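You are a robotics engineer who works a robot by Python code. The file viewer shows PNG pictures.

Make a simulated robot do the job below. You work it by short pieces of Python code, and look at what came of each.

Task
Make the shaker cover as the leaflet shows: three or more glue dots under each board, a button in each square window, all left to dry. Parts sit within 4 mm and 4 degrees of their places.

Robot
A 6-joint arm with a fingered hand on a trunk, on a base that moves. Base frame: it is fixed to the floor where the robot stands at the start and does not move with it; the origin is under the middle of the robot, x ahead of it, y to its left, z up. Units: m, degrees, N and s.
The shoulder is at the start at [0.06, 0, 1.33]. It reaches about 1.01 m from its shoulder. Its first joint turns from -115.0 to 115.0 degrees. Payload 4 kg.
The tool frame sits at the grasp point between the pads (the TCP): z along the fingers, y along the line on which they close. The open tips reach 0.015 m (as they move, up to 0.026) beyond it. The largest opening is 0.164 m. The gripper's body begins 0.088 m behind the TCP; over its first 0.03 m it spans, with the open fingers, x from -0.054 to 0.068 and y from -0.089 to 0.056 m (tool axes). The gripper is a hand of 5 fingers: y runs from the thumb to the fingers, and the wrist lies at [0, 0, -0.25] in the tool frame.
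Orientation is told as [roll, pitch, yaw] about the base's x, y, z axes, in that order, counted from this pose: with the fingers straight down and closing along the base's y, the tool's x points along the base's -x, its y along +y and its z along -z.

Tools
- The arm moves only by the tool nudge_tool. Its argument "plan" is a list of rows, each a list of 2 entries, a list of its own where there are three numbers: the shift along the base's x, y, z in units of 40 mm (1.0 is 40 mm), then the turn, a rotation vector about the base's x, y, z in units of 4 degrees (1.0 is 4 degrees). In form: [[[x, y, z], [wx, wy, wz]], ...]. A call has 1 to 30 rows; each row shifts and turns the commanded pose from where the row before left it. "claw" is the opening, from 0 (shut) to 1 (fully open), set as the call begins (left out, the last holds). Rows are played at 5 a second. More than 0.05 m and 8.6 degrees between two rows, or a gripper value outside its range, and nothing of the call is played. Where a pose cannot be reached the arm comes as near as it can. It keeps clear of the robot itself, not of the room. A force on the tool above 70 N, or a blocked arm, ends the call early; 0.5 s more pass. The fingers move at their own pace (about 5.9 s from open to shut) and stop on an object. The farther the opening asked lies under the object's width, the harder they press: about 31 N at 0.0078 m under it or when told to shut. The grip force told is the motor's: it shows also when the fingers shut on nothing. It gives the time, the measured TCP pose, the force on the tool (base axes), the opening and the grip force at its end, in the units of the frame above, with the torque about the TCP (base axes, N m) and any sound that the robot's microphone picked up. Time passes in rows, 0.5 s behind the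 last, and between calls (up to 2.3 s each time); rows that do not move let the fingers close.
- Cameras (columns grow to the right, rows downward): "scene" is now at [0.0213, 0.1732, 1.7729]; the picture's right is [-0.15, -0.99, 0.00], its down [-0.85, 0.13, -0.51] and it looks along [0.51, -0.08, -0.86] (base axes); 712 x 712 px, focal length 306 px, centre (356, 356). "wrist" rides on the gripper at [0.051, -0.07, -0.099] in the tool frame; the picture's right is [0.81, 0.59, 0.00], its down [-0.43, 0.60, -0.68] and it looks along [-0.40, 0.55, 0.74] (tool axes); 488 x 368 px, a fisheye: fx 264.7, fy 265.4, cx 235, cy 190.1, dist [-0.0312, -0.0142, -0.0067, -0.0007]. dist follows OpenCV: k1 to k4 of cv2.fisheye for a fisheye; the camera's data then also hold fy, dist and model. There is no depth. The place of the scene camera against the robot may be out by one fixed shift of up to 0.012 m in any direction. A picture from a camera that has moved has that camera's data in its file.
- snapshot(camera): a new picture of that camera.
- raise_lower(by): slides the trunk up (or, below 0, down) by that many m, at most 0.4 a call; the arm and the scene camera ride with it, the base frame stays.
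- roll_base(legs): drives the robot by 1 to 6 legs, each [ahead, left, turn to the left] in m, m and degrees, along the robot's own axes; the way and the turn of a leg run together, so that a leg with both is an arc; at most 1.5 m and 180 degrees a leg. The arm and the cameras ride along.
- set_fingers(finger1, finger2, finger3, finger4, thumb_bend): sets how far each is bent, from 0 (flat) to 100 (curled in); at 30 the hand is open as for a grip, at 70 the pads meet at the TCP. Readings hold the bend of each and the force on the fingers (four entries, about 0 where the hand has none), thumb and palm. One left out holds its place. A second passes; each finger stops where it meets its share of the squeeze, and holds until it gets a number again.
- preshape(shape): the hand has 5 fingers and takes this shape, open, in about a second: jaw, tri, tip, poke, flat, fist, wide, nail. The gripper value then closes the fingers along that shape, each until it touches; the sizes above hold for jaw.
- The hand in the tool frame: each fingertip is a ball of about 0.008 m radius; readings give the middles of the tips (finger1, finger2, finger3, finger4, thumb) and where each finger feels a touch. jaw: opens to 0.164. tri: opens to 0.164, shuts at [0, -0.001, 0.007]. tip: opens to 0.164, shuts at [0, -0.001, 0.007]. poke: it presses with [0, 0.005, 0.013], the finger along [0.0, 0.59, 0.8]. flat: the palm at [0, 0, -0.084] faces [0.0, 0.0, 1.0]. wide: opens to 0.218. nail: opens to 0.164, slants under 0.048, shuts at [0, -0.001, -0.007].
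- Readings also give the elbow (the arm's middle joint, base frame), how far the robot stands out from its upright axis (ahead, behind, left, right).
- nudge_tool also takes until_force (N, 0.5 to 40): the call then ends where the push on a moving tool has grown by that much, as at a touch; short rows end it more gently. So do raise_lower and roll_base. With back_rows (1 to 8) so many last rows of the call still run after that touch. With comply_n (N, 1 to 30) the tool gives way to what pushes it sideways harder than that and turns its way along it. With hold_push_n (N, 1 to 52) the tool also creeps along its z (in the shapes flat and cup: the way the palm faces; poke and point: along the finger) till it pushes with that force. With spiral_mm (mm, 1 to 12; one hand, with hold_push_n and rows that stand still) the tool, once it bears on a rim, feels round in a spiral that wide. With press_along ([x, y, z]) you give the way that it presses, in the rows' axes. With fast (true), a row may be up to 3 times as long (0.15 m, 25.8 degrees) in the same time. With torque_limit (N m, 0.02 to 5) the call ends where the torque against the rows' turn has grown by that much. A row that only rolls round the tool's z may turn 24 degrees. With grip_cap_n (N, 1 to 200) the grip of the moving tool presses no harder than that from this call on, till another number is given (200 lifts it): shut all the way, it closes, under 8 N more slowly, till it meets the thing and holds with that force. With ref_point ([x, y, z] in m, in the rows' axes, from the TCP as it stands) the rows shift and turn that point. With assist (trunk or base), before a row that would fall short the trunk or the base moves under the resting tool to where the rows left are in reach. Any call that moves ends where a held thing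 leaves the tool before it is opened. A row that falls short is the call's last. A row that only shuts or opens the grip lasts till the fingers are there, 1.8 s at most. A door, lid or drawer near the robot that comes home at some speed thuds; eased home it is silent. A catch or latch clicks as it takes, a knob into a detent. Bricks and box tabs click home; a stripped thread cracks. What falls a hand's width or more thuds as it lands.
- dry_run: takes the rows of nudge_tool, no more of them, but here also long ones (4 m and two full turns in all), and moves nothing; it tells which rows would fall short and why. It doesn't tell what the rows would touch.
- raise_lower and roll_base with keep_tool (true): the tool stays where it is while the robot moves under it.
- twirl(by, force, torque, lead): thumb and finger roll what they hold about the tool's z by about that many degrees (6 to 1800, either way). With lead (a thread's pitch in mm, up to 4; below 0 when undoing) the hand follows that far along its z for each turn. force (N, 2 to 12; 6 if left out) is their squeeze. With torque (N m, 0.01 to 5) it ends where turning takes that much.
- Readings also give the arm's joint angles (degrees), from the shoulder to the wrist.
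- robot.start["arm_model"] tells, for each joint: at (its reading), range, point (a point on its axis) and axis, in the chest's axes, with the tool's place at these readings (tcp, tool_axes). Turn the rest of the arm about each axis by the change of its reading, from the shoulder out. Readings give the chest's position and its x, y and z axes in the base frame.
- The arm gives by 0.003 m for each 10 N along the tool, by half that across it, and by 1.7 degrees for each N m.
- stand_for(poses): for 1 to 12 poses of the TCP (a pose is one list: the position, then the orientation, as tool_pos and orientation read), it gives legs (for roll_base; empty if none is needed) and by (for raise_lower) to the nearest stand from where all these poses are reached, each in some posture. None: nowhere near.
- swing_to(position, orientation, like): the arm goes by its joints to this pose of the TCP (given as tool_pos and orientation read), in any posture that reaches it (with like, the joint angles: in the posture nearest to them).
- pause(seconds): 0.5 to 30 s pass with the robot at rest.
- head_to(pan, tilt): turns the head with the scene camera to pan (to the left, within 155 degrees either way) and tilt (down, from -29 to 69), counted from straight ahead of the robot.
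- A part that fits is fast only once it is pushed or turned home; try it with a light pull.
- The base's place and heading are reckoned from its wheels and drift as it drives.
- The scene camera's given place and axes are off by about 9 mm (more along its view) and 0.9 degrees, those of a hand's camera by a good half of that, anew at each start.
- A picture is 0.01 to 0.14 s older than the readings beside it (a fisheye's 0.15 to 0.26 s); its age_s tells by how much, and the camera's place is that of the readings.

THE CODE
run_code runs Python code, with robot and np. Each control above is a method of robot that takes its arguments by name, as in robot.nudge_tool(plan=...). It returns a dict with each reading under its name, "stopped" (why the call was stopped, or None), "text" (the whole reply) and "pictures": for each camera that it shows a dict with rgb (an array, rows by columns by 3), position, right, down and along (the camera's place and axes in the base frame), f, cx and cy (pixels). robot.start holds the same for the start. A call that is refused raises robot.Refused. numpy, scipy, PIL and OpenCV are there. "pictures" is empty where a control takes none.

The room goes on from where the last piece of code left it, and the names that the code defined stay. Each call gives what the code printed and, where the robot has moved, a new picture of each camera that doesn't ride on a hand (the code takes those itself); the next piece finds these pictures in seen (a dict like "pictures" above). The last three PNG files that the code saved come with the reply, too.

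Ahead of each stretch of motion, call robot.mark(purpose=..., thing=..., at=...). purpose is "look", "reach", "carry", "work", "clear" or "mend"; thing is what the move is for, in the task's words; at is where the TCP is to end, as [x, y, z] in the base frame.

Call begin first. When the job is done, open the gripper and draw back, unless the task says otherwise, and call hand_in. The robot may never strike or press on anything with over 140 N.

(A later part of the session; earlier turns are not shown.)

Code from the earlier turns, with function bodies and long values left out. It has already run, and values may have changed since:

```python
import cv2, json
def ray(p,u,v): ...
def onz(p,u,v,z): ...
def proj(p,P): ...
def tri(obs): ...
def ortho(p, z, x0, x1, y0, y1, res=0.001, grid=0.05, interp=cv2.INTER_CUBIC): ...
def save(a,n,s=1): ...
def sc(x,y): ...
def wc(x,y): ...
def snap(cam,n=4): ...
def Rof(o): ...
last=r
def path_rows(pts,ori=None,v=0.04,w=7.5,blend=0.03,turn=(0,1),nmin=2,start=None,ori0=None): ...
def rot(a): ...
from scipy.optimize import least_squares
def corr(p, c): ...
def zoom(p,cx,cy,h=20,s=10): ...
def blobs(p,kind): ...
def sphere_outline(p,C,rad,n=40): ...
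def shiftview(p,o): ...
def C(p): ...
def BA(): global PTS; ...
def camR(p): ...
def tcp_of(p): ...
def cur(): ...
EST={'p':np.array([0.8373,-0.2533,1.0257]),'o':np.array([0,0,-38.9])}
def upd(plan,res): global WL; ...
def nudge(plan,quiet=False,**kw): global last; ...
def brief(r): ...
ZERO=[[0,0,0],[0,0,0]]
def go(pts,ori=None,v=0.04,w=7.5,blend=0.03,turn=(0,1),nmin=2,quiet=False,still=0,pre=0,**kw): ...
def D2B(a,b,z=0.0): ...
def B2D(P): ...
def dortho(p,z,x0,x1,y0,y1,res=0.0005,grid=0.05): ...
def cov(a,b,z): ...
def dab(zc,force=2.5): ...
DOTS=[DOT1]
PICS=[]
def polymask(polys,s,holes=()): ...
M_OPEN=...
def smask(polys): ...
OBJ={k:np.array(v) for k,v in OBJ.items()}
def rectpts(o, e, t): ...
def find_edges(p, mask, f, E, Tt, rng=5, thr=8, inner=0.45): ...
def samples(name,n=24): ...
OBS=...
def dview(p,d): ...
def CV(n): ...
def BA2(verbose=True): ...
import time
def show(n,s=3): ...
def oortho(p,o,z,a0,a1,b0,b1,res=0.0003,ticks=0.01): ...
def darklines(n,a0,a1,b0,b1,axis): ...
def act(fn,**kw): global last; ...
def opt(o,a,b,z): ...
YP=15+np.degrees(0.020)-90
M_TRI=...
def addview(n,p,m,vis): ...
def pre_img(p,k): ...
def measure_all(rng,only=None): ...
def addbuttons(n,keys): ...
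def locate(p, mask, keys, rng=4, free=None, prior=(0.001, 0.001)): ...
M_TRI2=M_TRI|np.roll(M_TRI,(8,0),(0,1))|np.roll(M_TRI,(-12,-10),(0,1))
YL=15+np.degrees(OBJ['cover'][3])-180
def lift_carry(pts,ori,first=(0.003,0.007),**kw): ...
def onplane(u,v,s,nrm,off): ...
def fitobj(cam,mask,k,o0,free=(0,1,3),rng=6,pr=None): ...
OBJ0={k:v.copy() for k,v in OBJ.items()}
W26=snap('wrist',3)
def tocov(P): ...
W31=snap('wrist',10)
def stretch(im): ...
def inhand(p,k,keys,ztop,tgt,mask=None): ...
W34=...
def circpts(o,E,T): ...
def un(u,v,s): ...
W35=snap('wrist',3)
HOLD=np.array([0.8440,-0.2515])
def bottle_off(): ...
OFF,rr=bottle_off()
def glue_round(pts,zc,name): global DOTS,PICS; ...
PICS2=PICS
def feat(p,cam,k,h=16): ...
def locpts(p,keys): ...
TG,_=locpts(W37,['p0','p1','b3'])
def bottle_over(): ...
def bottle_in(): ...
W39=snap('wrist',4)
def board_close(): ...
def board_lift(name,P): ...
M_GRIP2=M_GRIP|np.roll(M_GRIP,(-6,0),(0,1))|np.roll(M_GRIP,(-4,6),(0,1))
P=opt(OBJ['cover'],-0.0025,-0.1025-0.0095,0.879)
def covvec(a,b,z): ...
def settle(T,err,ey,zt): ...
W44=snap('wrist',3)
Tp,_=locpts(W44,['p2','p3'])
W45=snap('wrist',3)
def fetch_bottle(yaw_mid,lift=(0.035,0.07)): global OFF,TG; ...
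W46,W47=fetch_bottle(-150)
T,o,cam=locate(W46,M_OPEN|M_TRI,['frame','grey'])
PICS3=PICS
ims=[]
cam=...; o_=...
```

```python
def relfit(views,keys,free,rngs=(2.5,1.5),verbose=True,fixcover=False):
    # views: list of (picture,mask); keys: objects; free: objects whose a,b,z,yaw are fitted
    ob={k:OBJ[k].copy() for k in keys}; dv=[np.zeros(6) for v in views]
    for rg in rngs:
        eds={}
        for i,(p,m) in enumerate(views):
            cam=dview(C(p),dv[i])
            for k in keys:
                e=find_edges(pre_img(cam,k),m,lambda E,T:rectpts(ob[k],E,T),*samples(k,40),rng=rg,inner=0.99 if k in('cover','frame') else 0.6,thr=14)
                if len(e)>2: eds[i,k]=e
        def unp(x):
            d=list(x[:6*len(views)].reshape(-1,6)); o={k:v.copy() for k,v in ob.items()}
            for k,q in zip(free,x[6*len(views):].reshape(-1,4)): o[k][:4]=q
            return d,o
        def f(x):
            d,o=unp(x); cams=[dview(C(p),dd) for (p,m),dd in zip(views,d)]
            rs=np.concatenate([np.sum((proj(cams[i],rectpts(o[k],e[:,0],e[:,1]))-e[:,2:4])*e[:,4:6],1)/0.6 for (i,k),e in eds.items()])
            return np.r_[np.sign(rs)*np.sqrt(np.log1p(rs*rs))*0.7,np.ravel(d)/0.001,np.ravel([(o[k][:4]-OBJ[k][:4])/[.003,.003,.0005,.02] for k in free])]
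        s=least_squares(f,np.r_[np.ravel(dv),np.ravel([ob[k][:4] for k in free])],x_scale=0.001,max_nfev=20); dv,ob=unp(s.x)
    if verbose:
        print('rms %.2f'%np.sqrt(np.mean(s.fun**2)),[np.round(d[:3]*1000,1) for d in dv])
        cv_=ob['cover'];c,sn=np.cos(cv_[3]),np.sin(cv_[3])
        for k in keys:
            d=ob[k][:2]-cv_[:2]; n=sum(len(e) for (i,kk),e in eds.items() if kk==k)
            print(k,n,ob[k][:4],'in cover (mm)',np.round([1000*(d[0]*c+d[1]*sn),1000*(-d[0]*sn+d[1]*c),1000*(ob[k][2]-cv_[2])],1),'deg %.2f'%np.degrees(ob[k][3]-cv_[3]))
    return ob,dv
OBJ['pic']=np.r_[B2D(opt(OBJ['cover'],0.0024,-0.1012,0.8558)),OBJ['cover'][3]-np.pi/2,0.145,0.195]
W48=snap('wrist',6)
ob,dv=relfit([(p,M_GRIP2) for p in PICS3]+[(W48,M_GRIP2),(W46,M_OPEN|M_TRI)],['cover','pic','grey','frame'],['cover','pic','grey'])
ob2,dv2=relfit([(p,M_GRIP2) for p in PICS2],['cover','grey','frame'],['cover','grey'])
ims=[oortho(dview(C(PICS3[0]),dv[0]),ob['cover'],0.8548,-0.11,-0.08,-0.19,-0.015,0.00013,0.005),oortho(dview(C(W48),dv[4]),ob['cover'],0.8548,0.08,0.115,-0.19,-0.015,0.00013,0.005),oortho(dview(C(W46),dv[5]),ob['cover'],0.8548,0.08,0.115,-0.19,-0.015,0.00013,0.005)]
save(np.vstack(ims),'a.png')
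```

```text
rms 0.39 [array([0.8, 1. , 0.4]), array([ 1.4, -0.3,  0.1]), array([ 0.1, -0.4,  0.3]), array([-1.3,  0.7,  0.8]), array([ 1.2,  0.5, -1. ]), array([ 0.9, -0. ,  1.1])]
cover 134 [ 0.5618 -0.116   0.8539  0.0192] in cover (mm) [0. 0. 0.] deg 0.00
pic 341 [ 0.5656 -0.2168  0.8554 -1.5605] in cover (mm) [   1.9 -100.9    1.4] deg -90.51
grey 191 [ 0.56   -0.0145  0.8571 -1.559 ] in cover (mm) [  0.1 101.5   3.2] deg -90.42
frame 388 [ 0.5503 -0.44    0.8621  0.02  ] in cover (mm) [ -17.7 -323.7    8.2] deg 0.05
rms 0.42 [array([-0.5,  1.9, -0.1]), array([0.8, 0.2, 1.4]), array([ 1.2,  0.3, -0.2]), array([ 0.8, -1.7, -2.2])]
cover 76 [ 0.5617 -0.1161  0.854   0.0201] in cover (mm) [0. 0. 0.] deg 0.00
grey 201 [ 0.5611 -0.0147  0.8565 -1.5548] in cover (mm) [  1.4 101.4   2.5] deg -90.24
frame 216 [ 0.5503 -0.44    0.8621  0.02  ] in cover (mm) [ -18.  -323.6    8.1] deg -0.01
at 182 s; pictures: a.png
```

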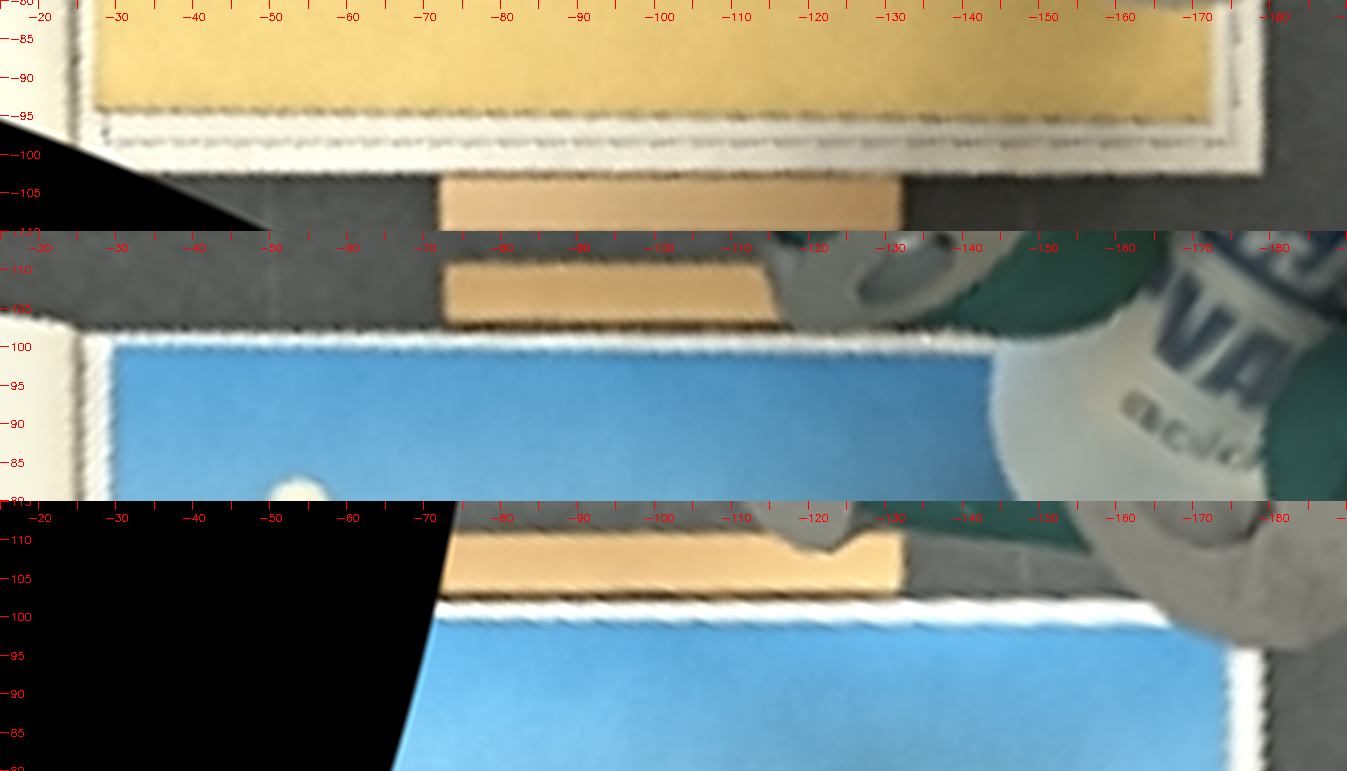

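```python
NOW={k:v.copy() for k,v in OBJ.items()}; NOW['pic']=ob['pic'].copy()
OBJ=dict(cover=NOW['cover'],grey=OBJ0['grey'].copy(),pic=OBJ0['pic'].copy(),win=NOW['win'],frame=NOW['frame'],greyP=NOW['grey'],picP=NOW['pic'])
M_MID=M_TRI|M_OPEN
addview('W34',W34,M_MID,['cover','greyP','pic']);addview('W35',W35,M_MID,['cover','greyP','pic','frame']);addview('W31',W31,M_MID,['pic'])
for i in (0,2,3): addview('W2%s'%'abcd'[i],PICS2[i],M_GRIP2,['cover','greyP','pic','frame'])
for i in (0,1,2): addview('W3%s'%'abcd'[i],PICS3[i],M_GRIP2,['cover','greyP','picP','frame'])
addview('W39',W39,M_MID,['cover','pic']);addview('W45',W45,M_MID,['cover','picP','frame']);addview('W46',W46,M_MID,['cover','picP','frame']);addview('W48',W48,M_GRIP2,['cover','picP','frame'])
addview('W26',W26,M_TRI2,['cover','win'])
OBS+=[('W45','p3',*un(41,458,2.4)),('W45','p2',*un(39,575,2.4))]
EXTRA=[lambda cams,ob,pt,tc: np.ravel([(ob[k][4:6]-[0.145,0.195])/0.0002 for k in ob if k!='cover'])]
def pre_img(p,k):
    if not k.startswith('frame'): return p
    a=p['rgb'].astype(np.float32); q=dict(p)
    star=((a[...,0]>120)&(a[...,1]>150)&(a[...,1]>a[...,0]-5)).astype(np.uint8)
    q['bad']=cv2.dilate(star,np.ones((3,3),np.uint8))>0
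    return q
_fe=find_edges
def find_edges(p,mask,*a,**k):
    if 'bad' in p: mask=p['bad'] if mask is None else (mask|p['bad'])
    return _fe(p,mask,*a,**k)
t0=time.time()
measure_all(2.2);BA2()
print(time.time()-t0)
for k in('greyP','picP'): print(k,tocov(D2B(*OBJ[k][:2]))*1000,np.degrees(OBJ[k][3]-OBJ['cover'][3]))
save(rot(show('W45')),'a.png')
```

```text
rms 0.285108826100172 3536
[-0.3006  2.0556  0.3596 -1.8565  6.4422  8.3377] [0.2126 0.309  0.3852 0.6668 0.7432 0.7124]
[-1.8483 -0.1832 -1.116   3.636  -5.3145 -8.8666]
cover [ 0.5612 -0.1155  0.8543  0.0195  0.2045  0.3593] [0.2 0.2 0.5 1.  0.2 0.3]
grey [0.5367 0.2083 0.8624 0.0191 0.1449 0.195 ] [0.4 0.3 0.5 1.7 0.2 0.2]
pic [ 0.7475 -0.1117  0.8618  0.0199  0.1451  0.1951] [0.3 0.3 0.5 1.7 0.2 0.2]
win [0.7106 0.2116 0.8655 0.0186 0.1449 0.195 ] [0.4 0.4 0.5 2.  0.2 0.2]
frame [ 0.5496 -0.44    0.862   0.0202  0.145   0.195 ] [0.4 0.3 0.5 2.2 0.2 0.2]
greyP [ 0.5594 -0.013   0.8559 -1.5568  0.1451  0.1951] [0.3 0.3 0.5 1.8 0.2 0.2]
picP [ 0.5652 -0.2165  0.8554 -1.5612  0.145   0.195 ] [0.3 0.3 0.5 1.9 0.2 0.2]
b1 [0.722  0.2873 0.8555] [0.7718 0.0907 0.8555]
b2 [0.5499 0.2398 0.8557] [0.5932 0.0893 0.8557]
b3 [ 0.7658 -0.3065  0.8549] [ 0.6604 -0.4943  0.8549]
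b4 [ 0.8939 -0.292   0.8575] [ 0.7879 -0.5134  0.8575]
p0 [ 0.8205 -0.0807  0.859 ] [ 0.7717 -0.2903  0.859 ]
p1 [ 0.8355 -0.1336  0.8592] [ 0.7725 -0.3453  0.8592]
p2 [ 0.7674 -0.0963  0.8594] [ 0.7164 -0.2917  0.8594]
p3 [ 0.7828 -0.149   0.8592] [ 0.7176 -0.3466  0.8592]
W1 [-0.6 -0.8 -0.7 -0.1  1.1 -0.3]
W2 [-0.3  0.7 -0.4  0.3  0.2 -0.3]
W3 [ 0.5  0.4  0.2  0.2 -0.3  0. ]
W5 [ 0.1  0.7 -0.   0.   0.1  0.1]
W6 [-1.3  0.4 -0.3  0.3  0.6 -0.3]
W7 [ 0.7  0.5  0.3 -0.6 -0.3  0. ]
W8 [ 0.5 -1.7 -0.6 -0.8 -0.4 -0.3]
W9 [-0.1 -0.7 -0.4 -1.5 -0.1  0.7]
W10 [ 1.1  0.6  0.4  1.  -0.4 -0.8]
W11 [-0.5 -0.5  0.3  1.2  0.1 -0.5]
W12 [-1.1 -1.1 -0.2 -0.4  0.5  0. ]
S1 [-0.   0.   0.   0.  -0.   0.1]
W14 [-1.2  0.6 -0.5 -0.1 -0.1  1.1]
W34 [-0.  -0.4  0.3 -0.2  0.1  0.2]
W35 [ 0.5  0.3  0.5 -0.1 -0.1 -0.2]
W31 [ 0.1 -0.2 -0.3  0.3  0.1 -0. ]
W2a [-0.7  0.8  0.2  0.5  0.1  0.4]
W2c [-0.2  0.3 -0.5 -0.3  0.5  0.1]
W2d [ 0.9 -0.3 -0.5 -0.3 -0.3 -0.9]
W3a [ 0.3  0.4  0.3 -0.  -0.4  0.4]
W3b [ 0.7 -0.2  0.3 -0.2 -0.3  0. ]
W3c [-0.7 -0.4  0.3 -0.5  0.2  0.4]
W39 [-0.8  0.5  0.3  0.2  0.1  0.1]
W45 [ 1.2 -0.2  0.8 -0.1 -0.3  0.6]
W46 [ 0.2 -0.3  0.9 -0.1  0.   0.2]
W48 [ 0.4  0.9 -0.5  0.4 -0.2 -0.4]
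W26 [ 0.3 -0.2 -0.4  0.5  0.   0. ]
27.52495574951172
greyP [  0.1922 102.4341] -90.31500639771319
picP [   2.1139 -101.0627] -90.56505592031945
at 182 s; pictures: a.png
```

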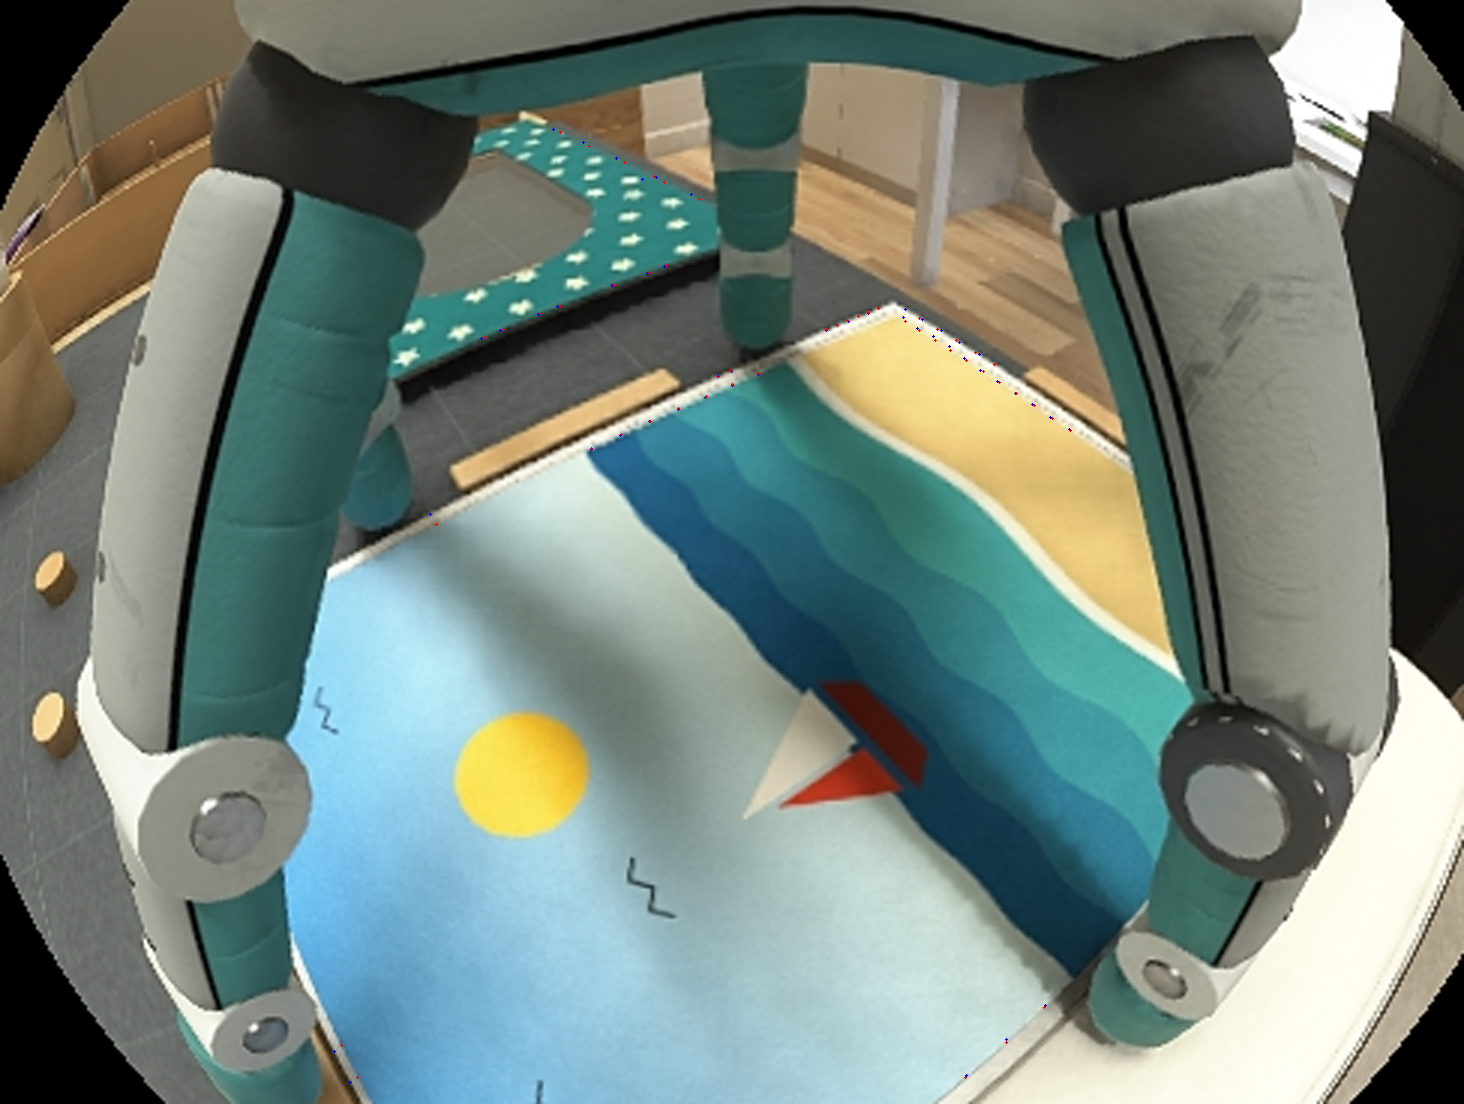

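```python
ALL=OBJ
OBJ=dict(cover=ALL['cover'],grey=ALL['greyP'],pic=ALL['picP'],win=ALL['win'],frame=ALL['frame'])
TG,_=locpts(W47,['p0','p1','b3'])
W49=bottle_over()
bottle_in()
P=opt(OBJ['win'],0.0085,0,0.888)
robot.mark(purpose='reach',thing='window board',at=[P[0],P[1],0.868])
go([EST['p']+[0,0,0.07],EST['p']+D2B(-0.04,0.2,0.05),P+[0,0,0.05],P],[0,0,15+np.degrees(OBJ['win'][3])-90],blend=0.03,v=0.04,still=3)
print(last['fingertips'])
W50=snap('wrist',4);S50=snap('scene',4)
T,o,cam=locate(W50,M_TRI,['cover','win'],prior=(0.0015,0.001)); print(B2D(T-P))
save(rot(W50['rgb']),'a.png',2.4)
```

```text
locpts ['p0', 'p1', 'b3'] [-0.5  0.2 -0.2  0.   0.1  0. ] [ 0.8435 -0.2513  0.9586] [  0.09   0.13 -73.93] rms 0.19
t 186.2 pos [0.8448, -0.2504, 1.0179] ori [-0.1, 0.2, -74.0] F [-0.3, -0.5, -0.8] T [-0.03, 0.0, 0.03] open 0.0345 grip 7.7 ff [6.2, 7.3, 7.2, 5.9, 8.9, 0.0] bend [62.0, 62.0, 62.0, 62.0, 61.0] q [28.1, 56.2, 0.0, 51.2, 0.2, 72.5, -29.6] stopped None ['mean force: [-0.03, 0.0, -1.05]', 'touch: [[0.0182, -0.0058, 0.0058], [0.0103, 0.0154, 0.0061], [-0.0114, 0.0153, 0.0058], [-0.0183, -0.0053, 0.0056], [0.0017, -0.0194, 0.0062]]']
   pred [ 0.8435 -0.2513  1.015 ] cam [ 0.8465 -0.2518  1.0178] [  0.05   0.21 -74.02] est [ 0.8448 -0.2512  1.0167]
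locpts ['p0', 'p1', 'b3'] [-0.4  0.1  0.1 -0.   0.1  0.1] [ 0.8461 -0.2517  1.0179] [  0.04   0.21 -74.01] rms 0.22
t 188.8 pos [0.8417, -0.2487, 0.9773] ori [-0.1, 0.2, -74.0] F [-0.2, 1.1, -1.8] T [0.02, 0.0, 0.0] open 0.0343 grip 8.6 ff [7.2, 7.3, 7.0, 6.1, 8.5, 0.1] bend [62.0, 62.0, 62.0, 62.0, 61.0] q [28.1, 57.7, 0.0, 54.4, 0.2, 67.9, -29.6] stopped stopped in row 11: the force on the tool changed by as much as was asked; the commanded pose now lies on the row's line, as far along as the tool got ['touch: [[0.0186, -0.0062, 0.0055], [0.0112, 0.0164, 0.0059], [-0.0111, 0.0154, 0.0065], [-0.0181, -0.0062, 0.0065], [0.0012, -0.0194, 0.0054]]', "stopped in row 11: the force on the tool changed by as much as was asked; the commanded pose now lies on the row's line, as far along as the tool got"]
   pred [ 0.8435 -0.2513  0.9586] cam [ 0.8425 -0.2499  0.9783] [  0.02   0.23 -73.95] est [ 0.8421 -0.2493  0.9778]
Traceback (most recent call last):
  File "code67", line 6, in <module>
    bottle_in()
    ~~~~~~~~~^^
  File "code56", line 4, in bottle_in
    assert EST['p'][2]<0.9595,EST['p']
           ^^^^^^^^^^^^^^^^^^
AssertionError: [ 0.8421 -0.2493  0.9778]
at 189 s; pictures: scene
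```

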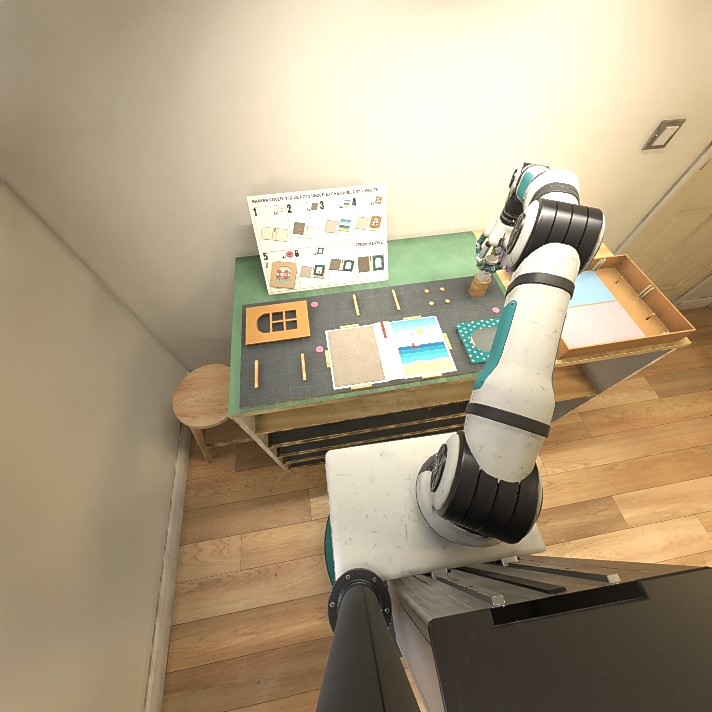

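```python
W50=snap('wrist',3)
T,o=locpts(W50,['p0','p1','p3','b3']); print(T-TG,bottle_off())
save(np.hstack([rot(W47['rgb'])[100:330,150:360],rot(W50['rgb'])[100:330,150:360]]),'a.png',3.4)
```

```text
locpts ['p0', 'p1', 'b3'] [ 0.1  0.2 -0.4  0.  -0.  -0. ] [ 0.8426 -0.2497  0.9779] [  0.02   0.23 -73.95] rms 0.16
[-0.0009  0.0016  0.0193] (array([0.0004, 0.0002, 0.    ]), np.float64(0.02421056628366275))
at 189 s; pictures: a.png
```

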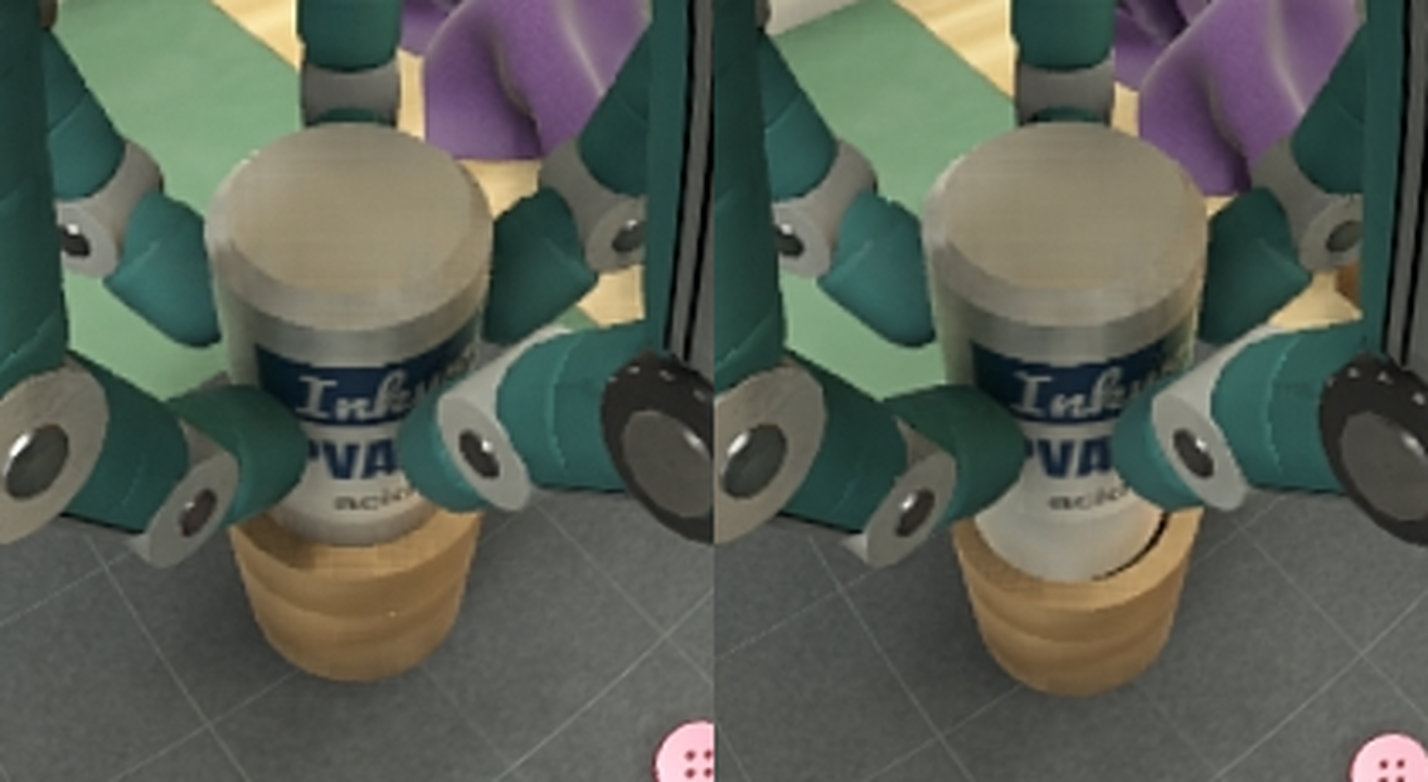

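```python
EST['p']=T
d=TG-T
nudge([[[d[0]/0.08,d[1]/0.08,0.0002/0.04],[0,0,0]]]*2+[[[0,0,-0.002/0.04],[0,0,0]]]+[[[0,0,(d[2]+0.0016)/4/0.04],[0,0,0]]]*4,until_force=4)
assert EST['p'][2]<0.962
robot.mark(purpose='clear',thing='glue bottle',at=[TG[0],TG[1],1.03])
act(robot.preshape,shape='tri')
P=opt(OBJ['win'],0.0085,0,0.888)
robot.mark(purpose='reach',thing='window board',at=[P[0],P[1],0.868])
go([EST['p']+[0,0,0.07],EST['p']+D2B(-0.04,0.2,0.05),P+[0,0,0.05],P],[0,0,15+np.degrees(OBJ['win'][3])-90],blend=0.03,v=0.04,still=3)
print(last['fingertips'])
W50=snap('wrist',4);S50=snap('scene',4)
T,o,cam=locate(W50,M_TRI,['cover','win'],prior=(0.0015,0.001)); print(B2D(T-P))
save(rot(W50['rgb']),'a.png',2.4)
```

```text
t 190.7 pos [0.8421, -0.2486, 0.9594] ori [-0.1, 0.2, -74.0] F [0.2, -0.3, -0.7] T [-0.03, -0.08, -0.02] open 0.0343 grip 7.8 ff [7.0, 7.5, 7.1, 6.5, 8.3, 0.1] bend [62.0, 62.0, 62.0, 62.0, 61.0] q [28.1, 59.1, 0.0, 54.7, 0.2, 66.1, -29.6] stopped None ['touch: [[0.0186, -0.0061, 0.0054], [0.0105, 0.016, 0.0066], [-0.0108, 0.0151, 0.0068], [-0.0189, -0.0057, 0.0065], [0.001, -0.0193, 0.0061]]']
   pred [ 0.8435 -0.2513  0.9586] cam [ 0.843  -0.251   0.9588] [ -0.04   0.23 -73.99] est [ 0.8432 -0.2508  0.9588]
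t 191.6 pos [0.8422, -0.2482, 0.959] ori [-0.1, 0.2, -74.0] F [0.0, 0.9, 0.2] T [0.02, 0.04, -0.03] open 0.1559 grip 0.0 ff [0.0, 0.0, 0.1, 0.0, 0.1, 0.0] bend [10.0, 34.0, 31.0, 14.0, 32.0] q [28.1, 59.2, 0.0, 54.6, 0.2, 66.2, -29.6] stopped None []
  tips [[0.1078, -0.0353, -0.0061], [0.0483, 0.0669, 0.0091], [-0.0511, 0.0708, 0.008], [-0.1036, -0.0334, -0.0049], [0.0002, -0.0873, 0.0075]]
t 197.7 pos [0.6396, 0.3889, 0.887] ori [-0.1, 0.1, -74.0] F [-0.1, -0.7, -0.3] T [-0.01, 0.02, 0.0] open 0.1637 grip 0.1 ff [0.0, 0.0, 0.0, 0.1, 0.1, 0.0] bend [0.0, 30.0, 30.0, 5.0, 30.0] q [-29.4, 59.4, 0.0, 65.1, 0.2, 55.2, 27.9] stopped None ['mean force: [0.03, 0.13, 0.17]']
   pred [0.6398 0.3907 0.888 ] cam [0.6393 0.3895 0.8872] [  0.03   0.16 -74.  ] est [0.6396 0.3898 0.8875]
[[0.1107, -0.0357, -0.0094], [0.0529, 0.071, 0.0067], [-0.0526, 0.0729, 0.0059], [-0.1087, -0.0351, -0.0074], [-0.0013, -0.0911, 0.0066]]
locate {'cover': 14, 'win': 47} rms 0.24 [ 1.4 -2.1 -0.1  0.  -0.3 -0. ] tcp [0.6407 0.3873 0.8871] [  0.04   0.15 -74.01]
[ 0.0001 -0.0035 -0.0009]
at 198 s; pictures: scene, a.png
```

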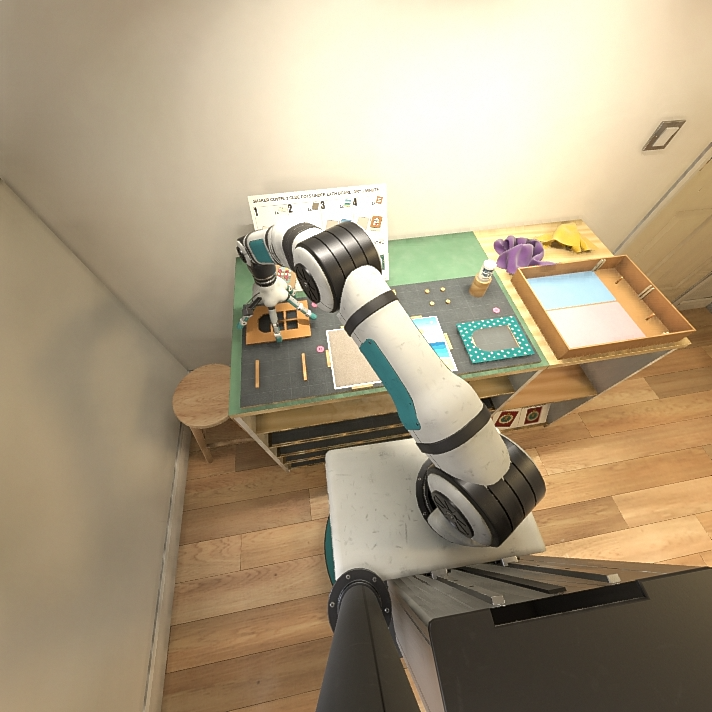

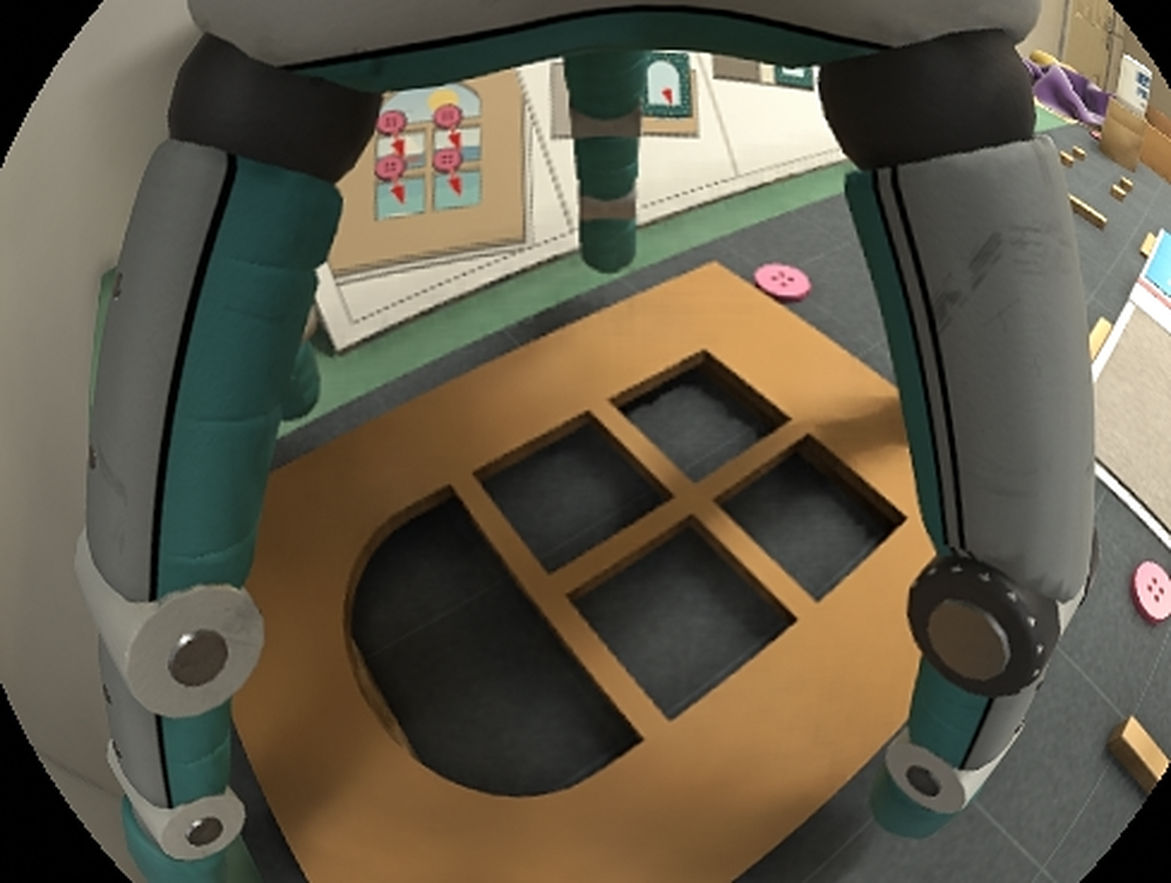

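```python
CAM50=cam
EST['p']=T
P=opt(OBJ['win'],0.009,-0.001,0.8675)
d=P-T
nudge([[[d[0]/2/0.04,d[1]/2/0.04,-0.004/0.04],[0,0,0]]]*2+[[[0,0,(d[2]+0.008)/6/0.04],[0,0,0]]]*6+[ZERO]*2,until_force=3)
W51=snap('wrist',3)
T,o,cam=locate(W51,M_TRI,['cover','win'],prior=(0.0015,0.001)); print(B2D(T-P))
save(rot(W51['rgb']),'a.png',2)
save(oortho(CAM50,OBJ['win'],OBJ['win'][2],-0.08,0.08,-0.1,0.1,0.0002),'b.png')
```

```text
t 199.8 pos [0.6391, 0.3931, 0.8685] ori [-0.1, 0.1, -74.0] F [0.5, 0.0, 0.3] T [-0.02, -0.01, 0.02] open 0.1637 grip 0.0 ff [0.1, 0.1, 0.0, 0.0, 0.1, 0.0] bend [0.0, 30.0, 30.0, 5.0, 30.0] q [-29.7, 61.7, 0.0, 63.8, 0.2, 54.2, 28.2] stopped None ['mean force: [0.01, -0.19, 0.09]']
   pred [0.6405 0.3899 0.8675] cam [0.6398 0.3927 0.8692] [  0.06   0.07 -74.07] est [0.6401 0.3909 0.868 ]
locate {'cover': 15, 'win': 32} rms 0.29 [ 0.2 -1.5 -0.8  0.1 -0.1  0.4] tcp [0.64   0.3912 0.8684] [  0.06   0.08 -74.05]
[-0.0002  0.0015  0.0009]
at 200 s; pictures: scene, a.png, b.png
```

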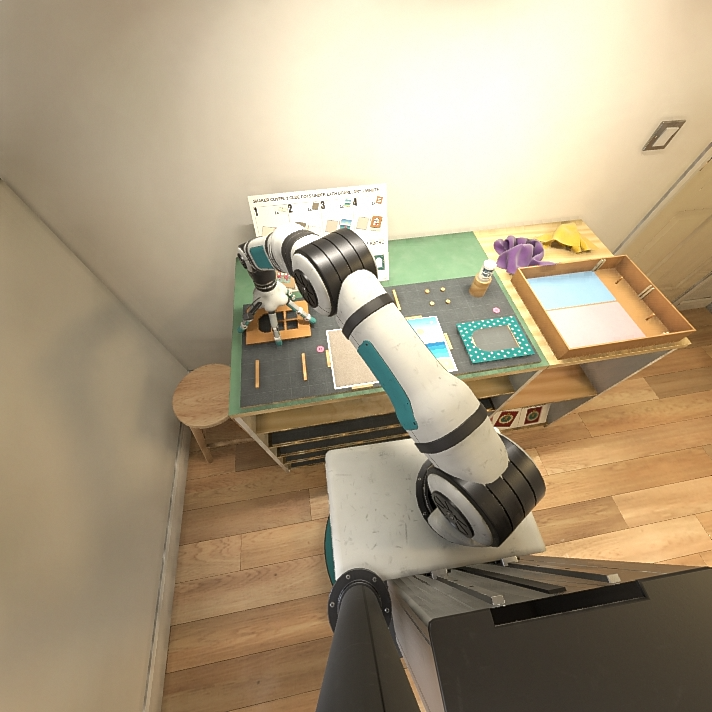

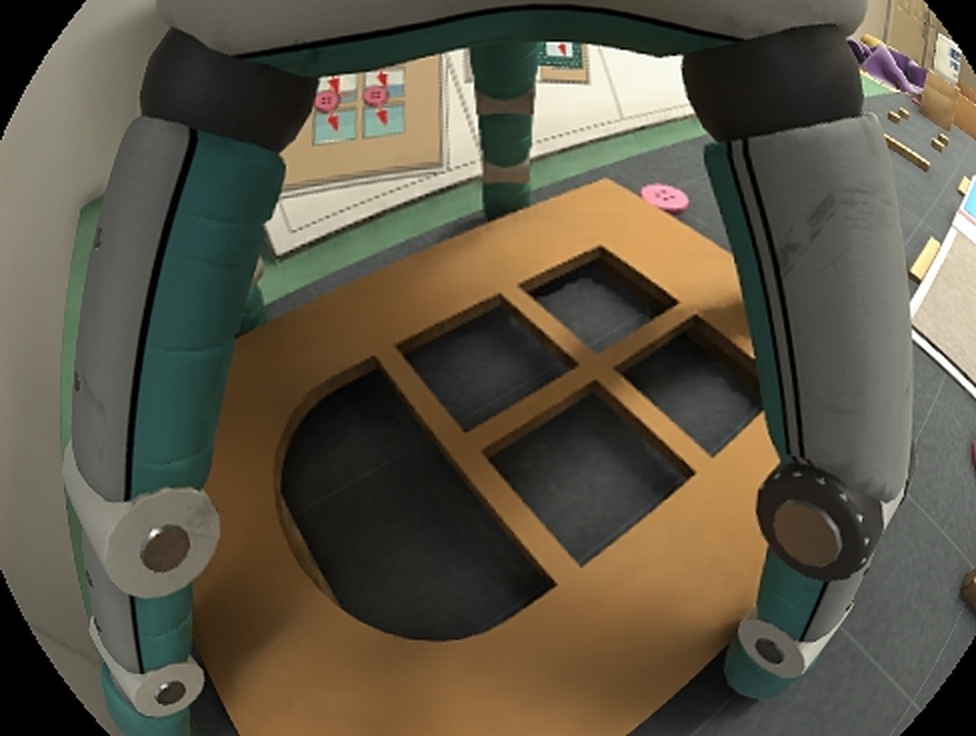

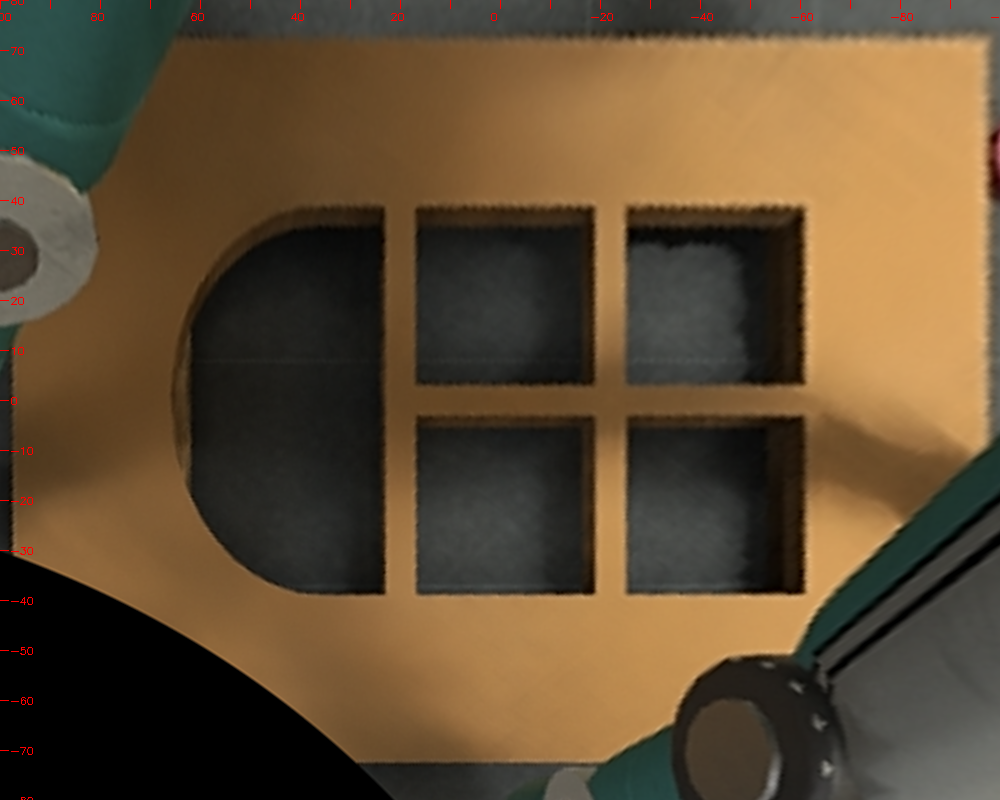

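```python
EST['p']=T
board_close()
assert max(last['finger forces'][0],last['finger forces'][3])<0.6
board_lift('window board',opt(OBJ['cover'],0,-0.111,0.872))
W52=snap('wrist',3)
save(np.hstack([rot(W51['rgb']),rot(W52['rgb'])]),'a.png',1.6)
T,o,err,ey=inhand(W52,'win',['cover','grey'],0.0029,[0,-0.1025])
```

```text
t 200.9 pos [0.639, 0.3931, 0.8684] ori [-0.1, 0.1, -74.0] F [-0.6, -0.3, -0.1] T [0.02, -0.03, -0.01] open 0.1582 grip 5.2 ff [0.2, 2.7, 3.2, 0.2, 5.6, 0.0] bend [13.0, 32.0, 32.0, 14.0, 31.0] q [-29.7, 61.7, 0.0, 63.9, 0.2, 54.2, 28.2] stopped None ['touch: [-, [0.0502, 0.0632, 0.004], [-0.0501, 0.0631, 0.0045], -, [0.0005, -0.0817, 0.0027]]']
   pred [0.64   0.3912 0.8683] cam [0.6397 0.3929 0.869 ] [  0.06   0.08 -74.07] est [0.6398 0.3919 0.8685]
t 202.2 pos [0.639, 0.3931, 0.8683] ori [-0.1, 0.1, -74.0] F [0.2, 0.1, 0.5] T [-0.01, -0.04, 0.01] open 0.1017 grip 5.7 ff [0.1, 2.5, 2.8, 0.0, 5.1, 0.0] bend [14.0, 32.0, 32.0, 13.0, 31.0] q [-29.7, 61.7, 0.0, 63.9, 0.2, 54.2, 28.2] stopped None ['mean force: [-0.31, -0.29, -0.02]', 'touch: [-, [0.0492, 0.0639, 0.0035], [-0.0502, 0.0636, 0.0042], -, [0.0004, -0.0816, 0.0042]]']
  tips [[0.1031, -0.0343, -0.0022], [0.0494, 0.0702, 0.0074], [-0.051, 0.0701, 0.0061], [-0.1056, -0.0339, -0.0048], [0.0007, -0.0873, 0.0063]]
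t 203.5 pos [0.6391, 0.3939, 0.8782] ori [0.0, 0.1, -74.0] F [0.8, 0.2, -0.1] T [-0.01, 0.02, 0.05] open 0.1017 grip 5.4 ff [0.1, 2.5, 2.7, 0.0, 5.1, 0.0] bend [14.0, 32.0, 32.0, 12.0, 31.0] q [-29.7, 60.6, 0.0, 64.3, 0.2, 54.8, 28.3] stopped None ['touch: [-, [0.0502, 0.0641, 0.0041], [-0.0497, 0.0635, 0.0037], -, [0.0001, -0.0815, 0.0041]]']
   pred [0.6396 0.3922 0.879 ] cam [0.6408 0.3931 0.8788] [  0.11   0.01 -73.94] est [0.6397 0.3927 0.8788]
[[0.1031, -0.0343, -0.0022], [0.0494, 0.0702, 0.0074], [-0.051, 0.0701, 0.0061], [-0.1067, -0.0347, -0.0058], [0.0007, -0.0873, 0.0063]]
locate {'cover': 15, 'grey': 30} rms 0.40 [-1.   0.1 -0.9  0.3  0.2 -0.5] tcp [0.6397 0.3931 0.8779] [  0.1    0.03 -73.97]
fit win [22  5  3 15] rms 0.43 [0.7116 0.2126 0.8752 0.0235 0.145  0.195 ] d [ 0.5 -1.4  0.2  5.5  0.   0. ]
board off its place by (mm) [156.8 427.6] deg 90.23 in tool [-0.0014 -0.0081  0.0027]
at 203 s; pictures: scene, a.png
```

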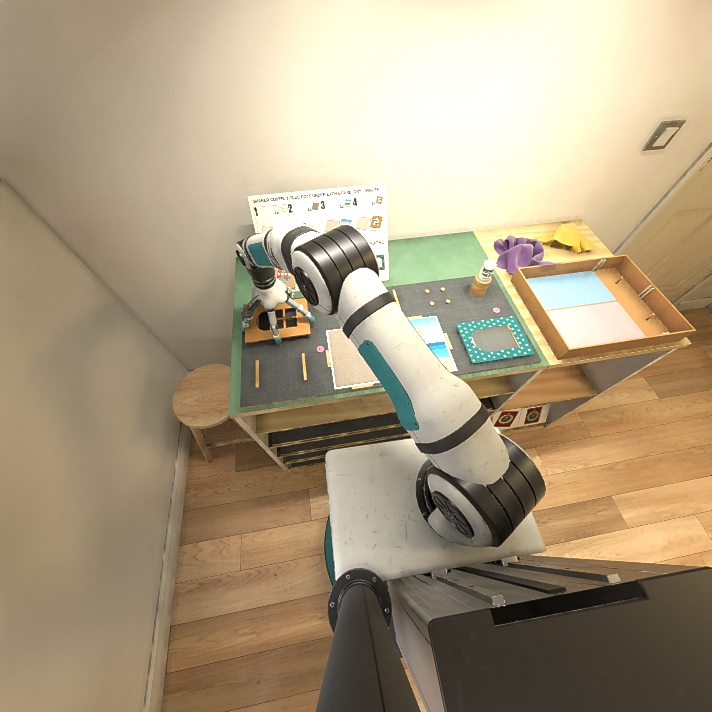

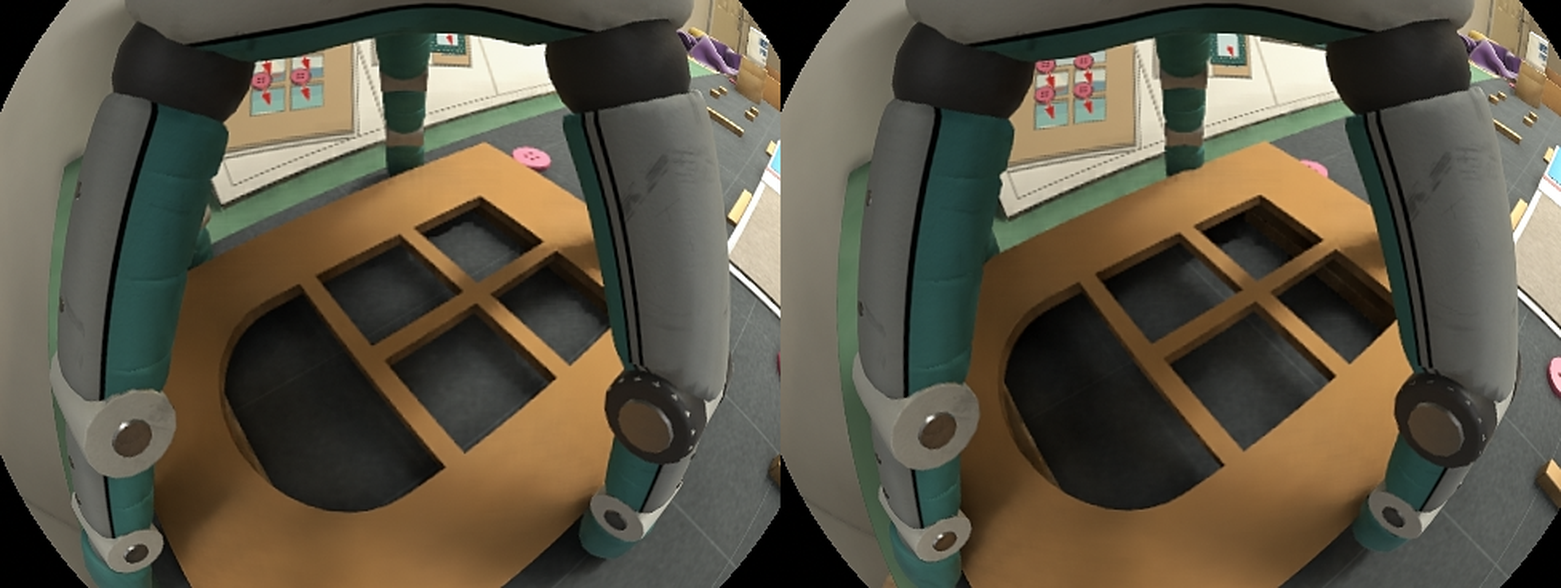

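```python
S52=snap('scene',8)
save(oortho(C(S52),OBJ['cover'],0.8556,-0.115,0.115,-0.195,-0.01,0.0004),'b.png')
P=opt(OBJ['cover'],0.0017,-0.1025-0.008,0.879)
e=EST['p'].copy()
go([e+D2B(-0.008,-0.004,0.022),e+D2B(-0.06,-0.08,0.025),P+[0,0,0.014],P],[0,0,YL-0.3],v=0.035,w=7,blend=0.02,turn=(0.15,0.95),still=3)
W53=snap('wrist',4)
T,o,err,ey=inhand(W53,'win',['frame'],0.0028,[0.0003,-0.1023])
save(rot(W53['rgb']),'a.png',2.4)
```

```text
t 208.4 pos [0.6045, -0.0702, 0.8796] ori [0.2, -0.4, -164.1] F [-0.6, 0.0, -0.3] T [-0.01, 0.0, -0.03] open 0.1017 grip 5.5 ff [0.0, 2.4, 2.7, 0.0, 5.1, 0.0] bend [14.0, 32.0, 32.0, 12.0, 31.0] q [12.7, 32.9, 0.0, 118.2, -0.4, 29.2, 76.4] stopped None ['mean force: [0.03, -0.12, -0.87]', 'touch: [-, [0.05, 0.0643, 0.0037], [-0.05, 0.0636, 0.003], -, [-0.0003, -0.0814, 0.0048]]']
   pred [ 0.6042 -0.072   0.879 ] cam [ 0.6053 -0.0721  0.8794] [   0.18   -0.34 -164.1 ] est [ 0.6046 -0.0715  0.8793]
locate {'frame': 19} rms 0.15 [ 0.  -0.2  0.4 -0.1  0.   0. ] tcp [ 0.6053 -0.0723  0.8798] [   0.19   -0.34 -164.1 ]
fit win [22  4  3 10] rms 0.44 [ 0.5639 -0.2186  0.8773 -1.5469  0.145   0.195 ] d [-1.9 -0.6  0.3  8.2  0.   0. ]
board off its place by (mm) [ 0.5 -0.9] deg 0.26 in tool [-0.0019 -0.0079  0.0025]
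at 208 s; pictures: scene, b.png, a.png
```

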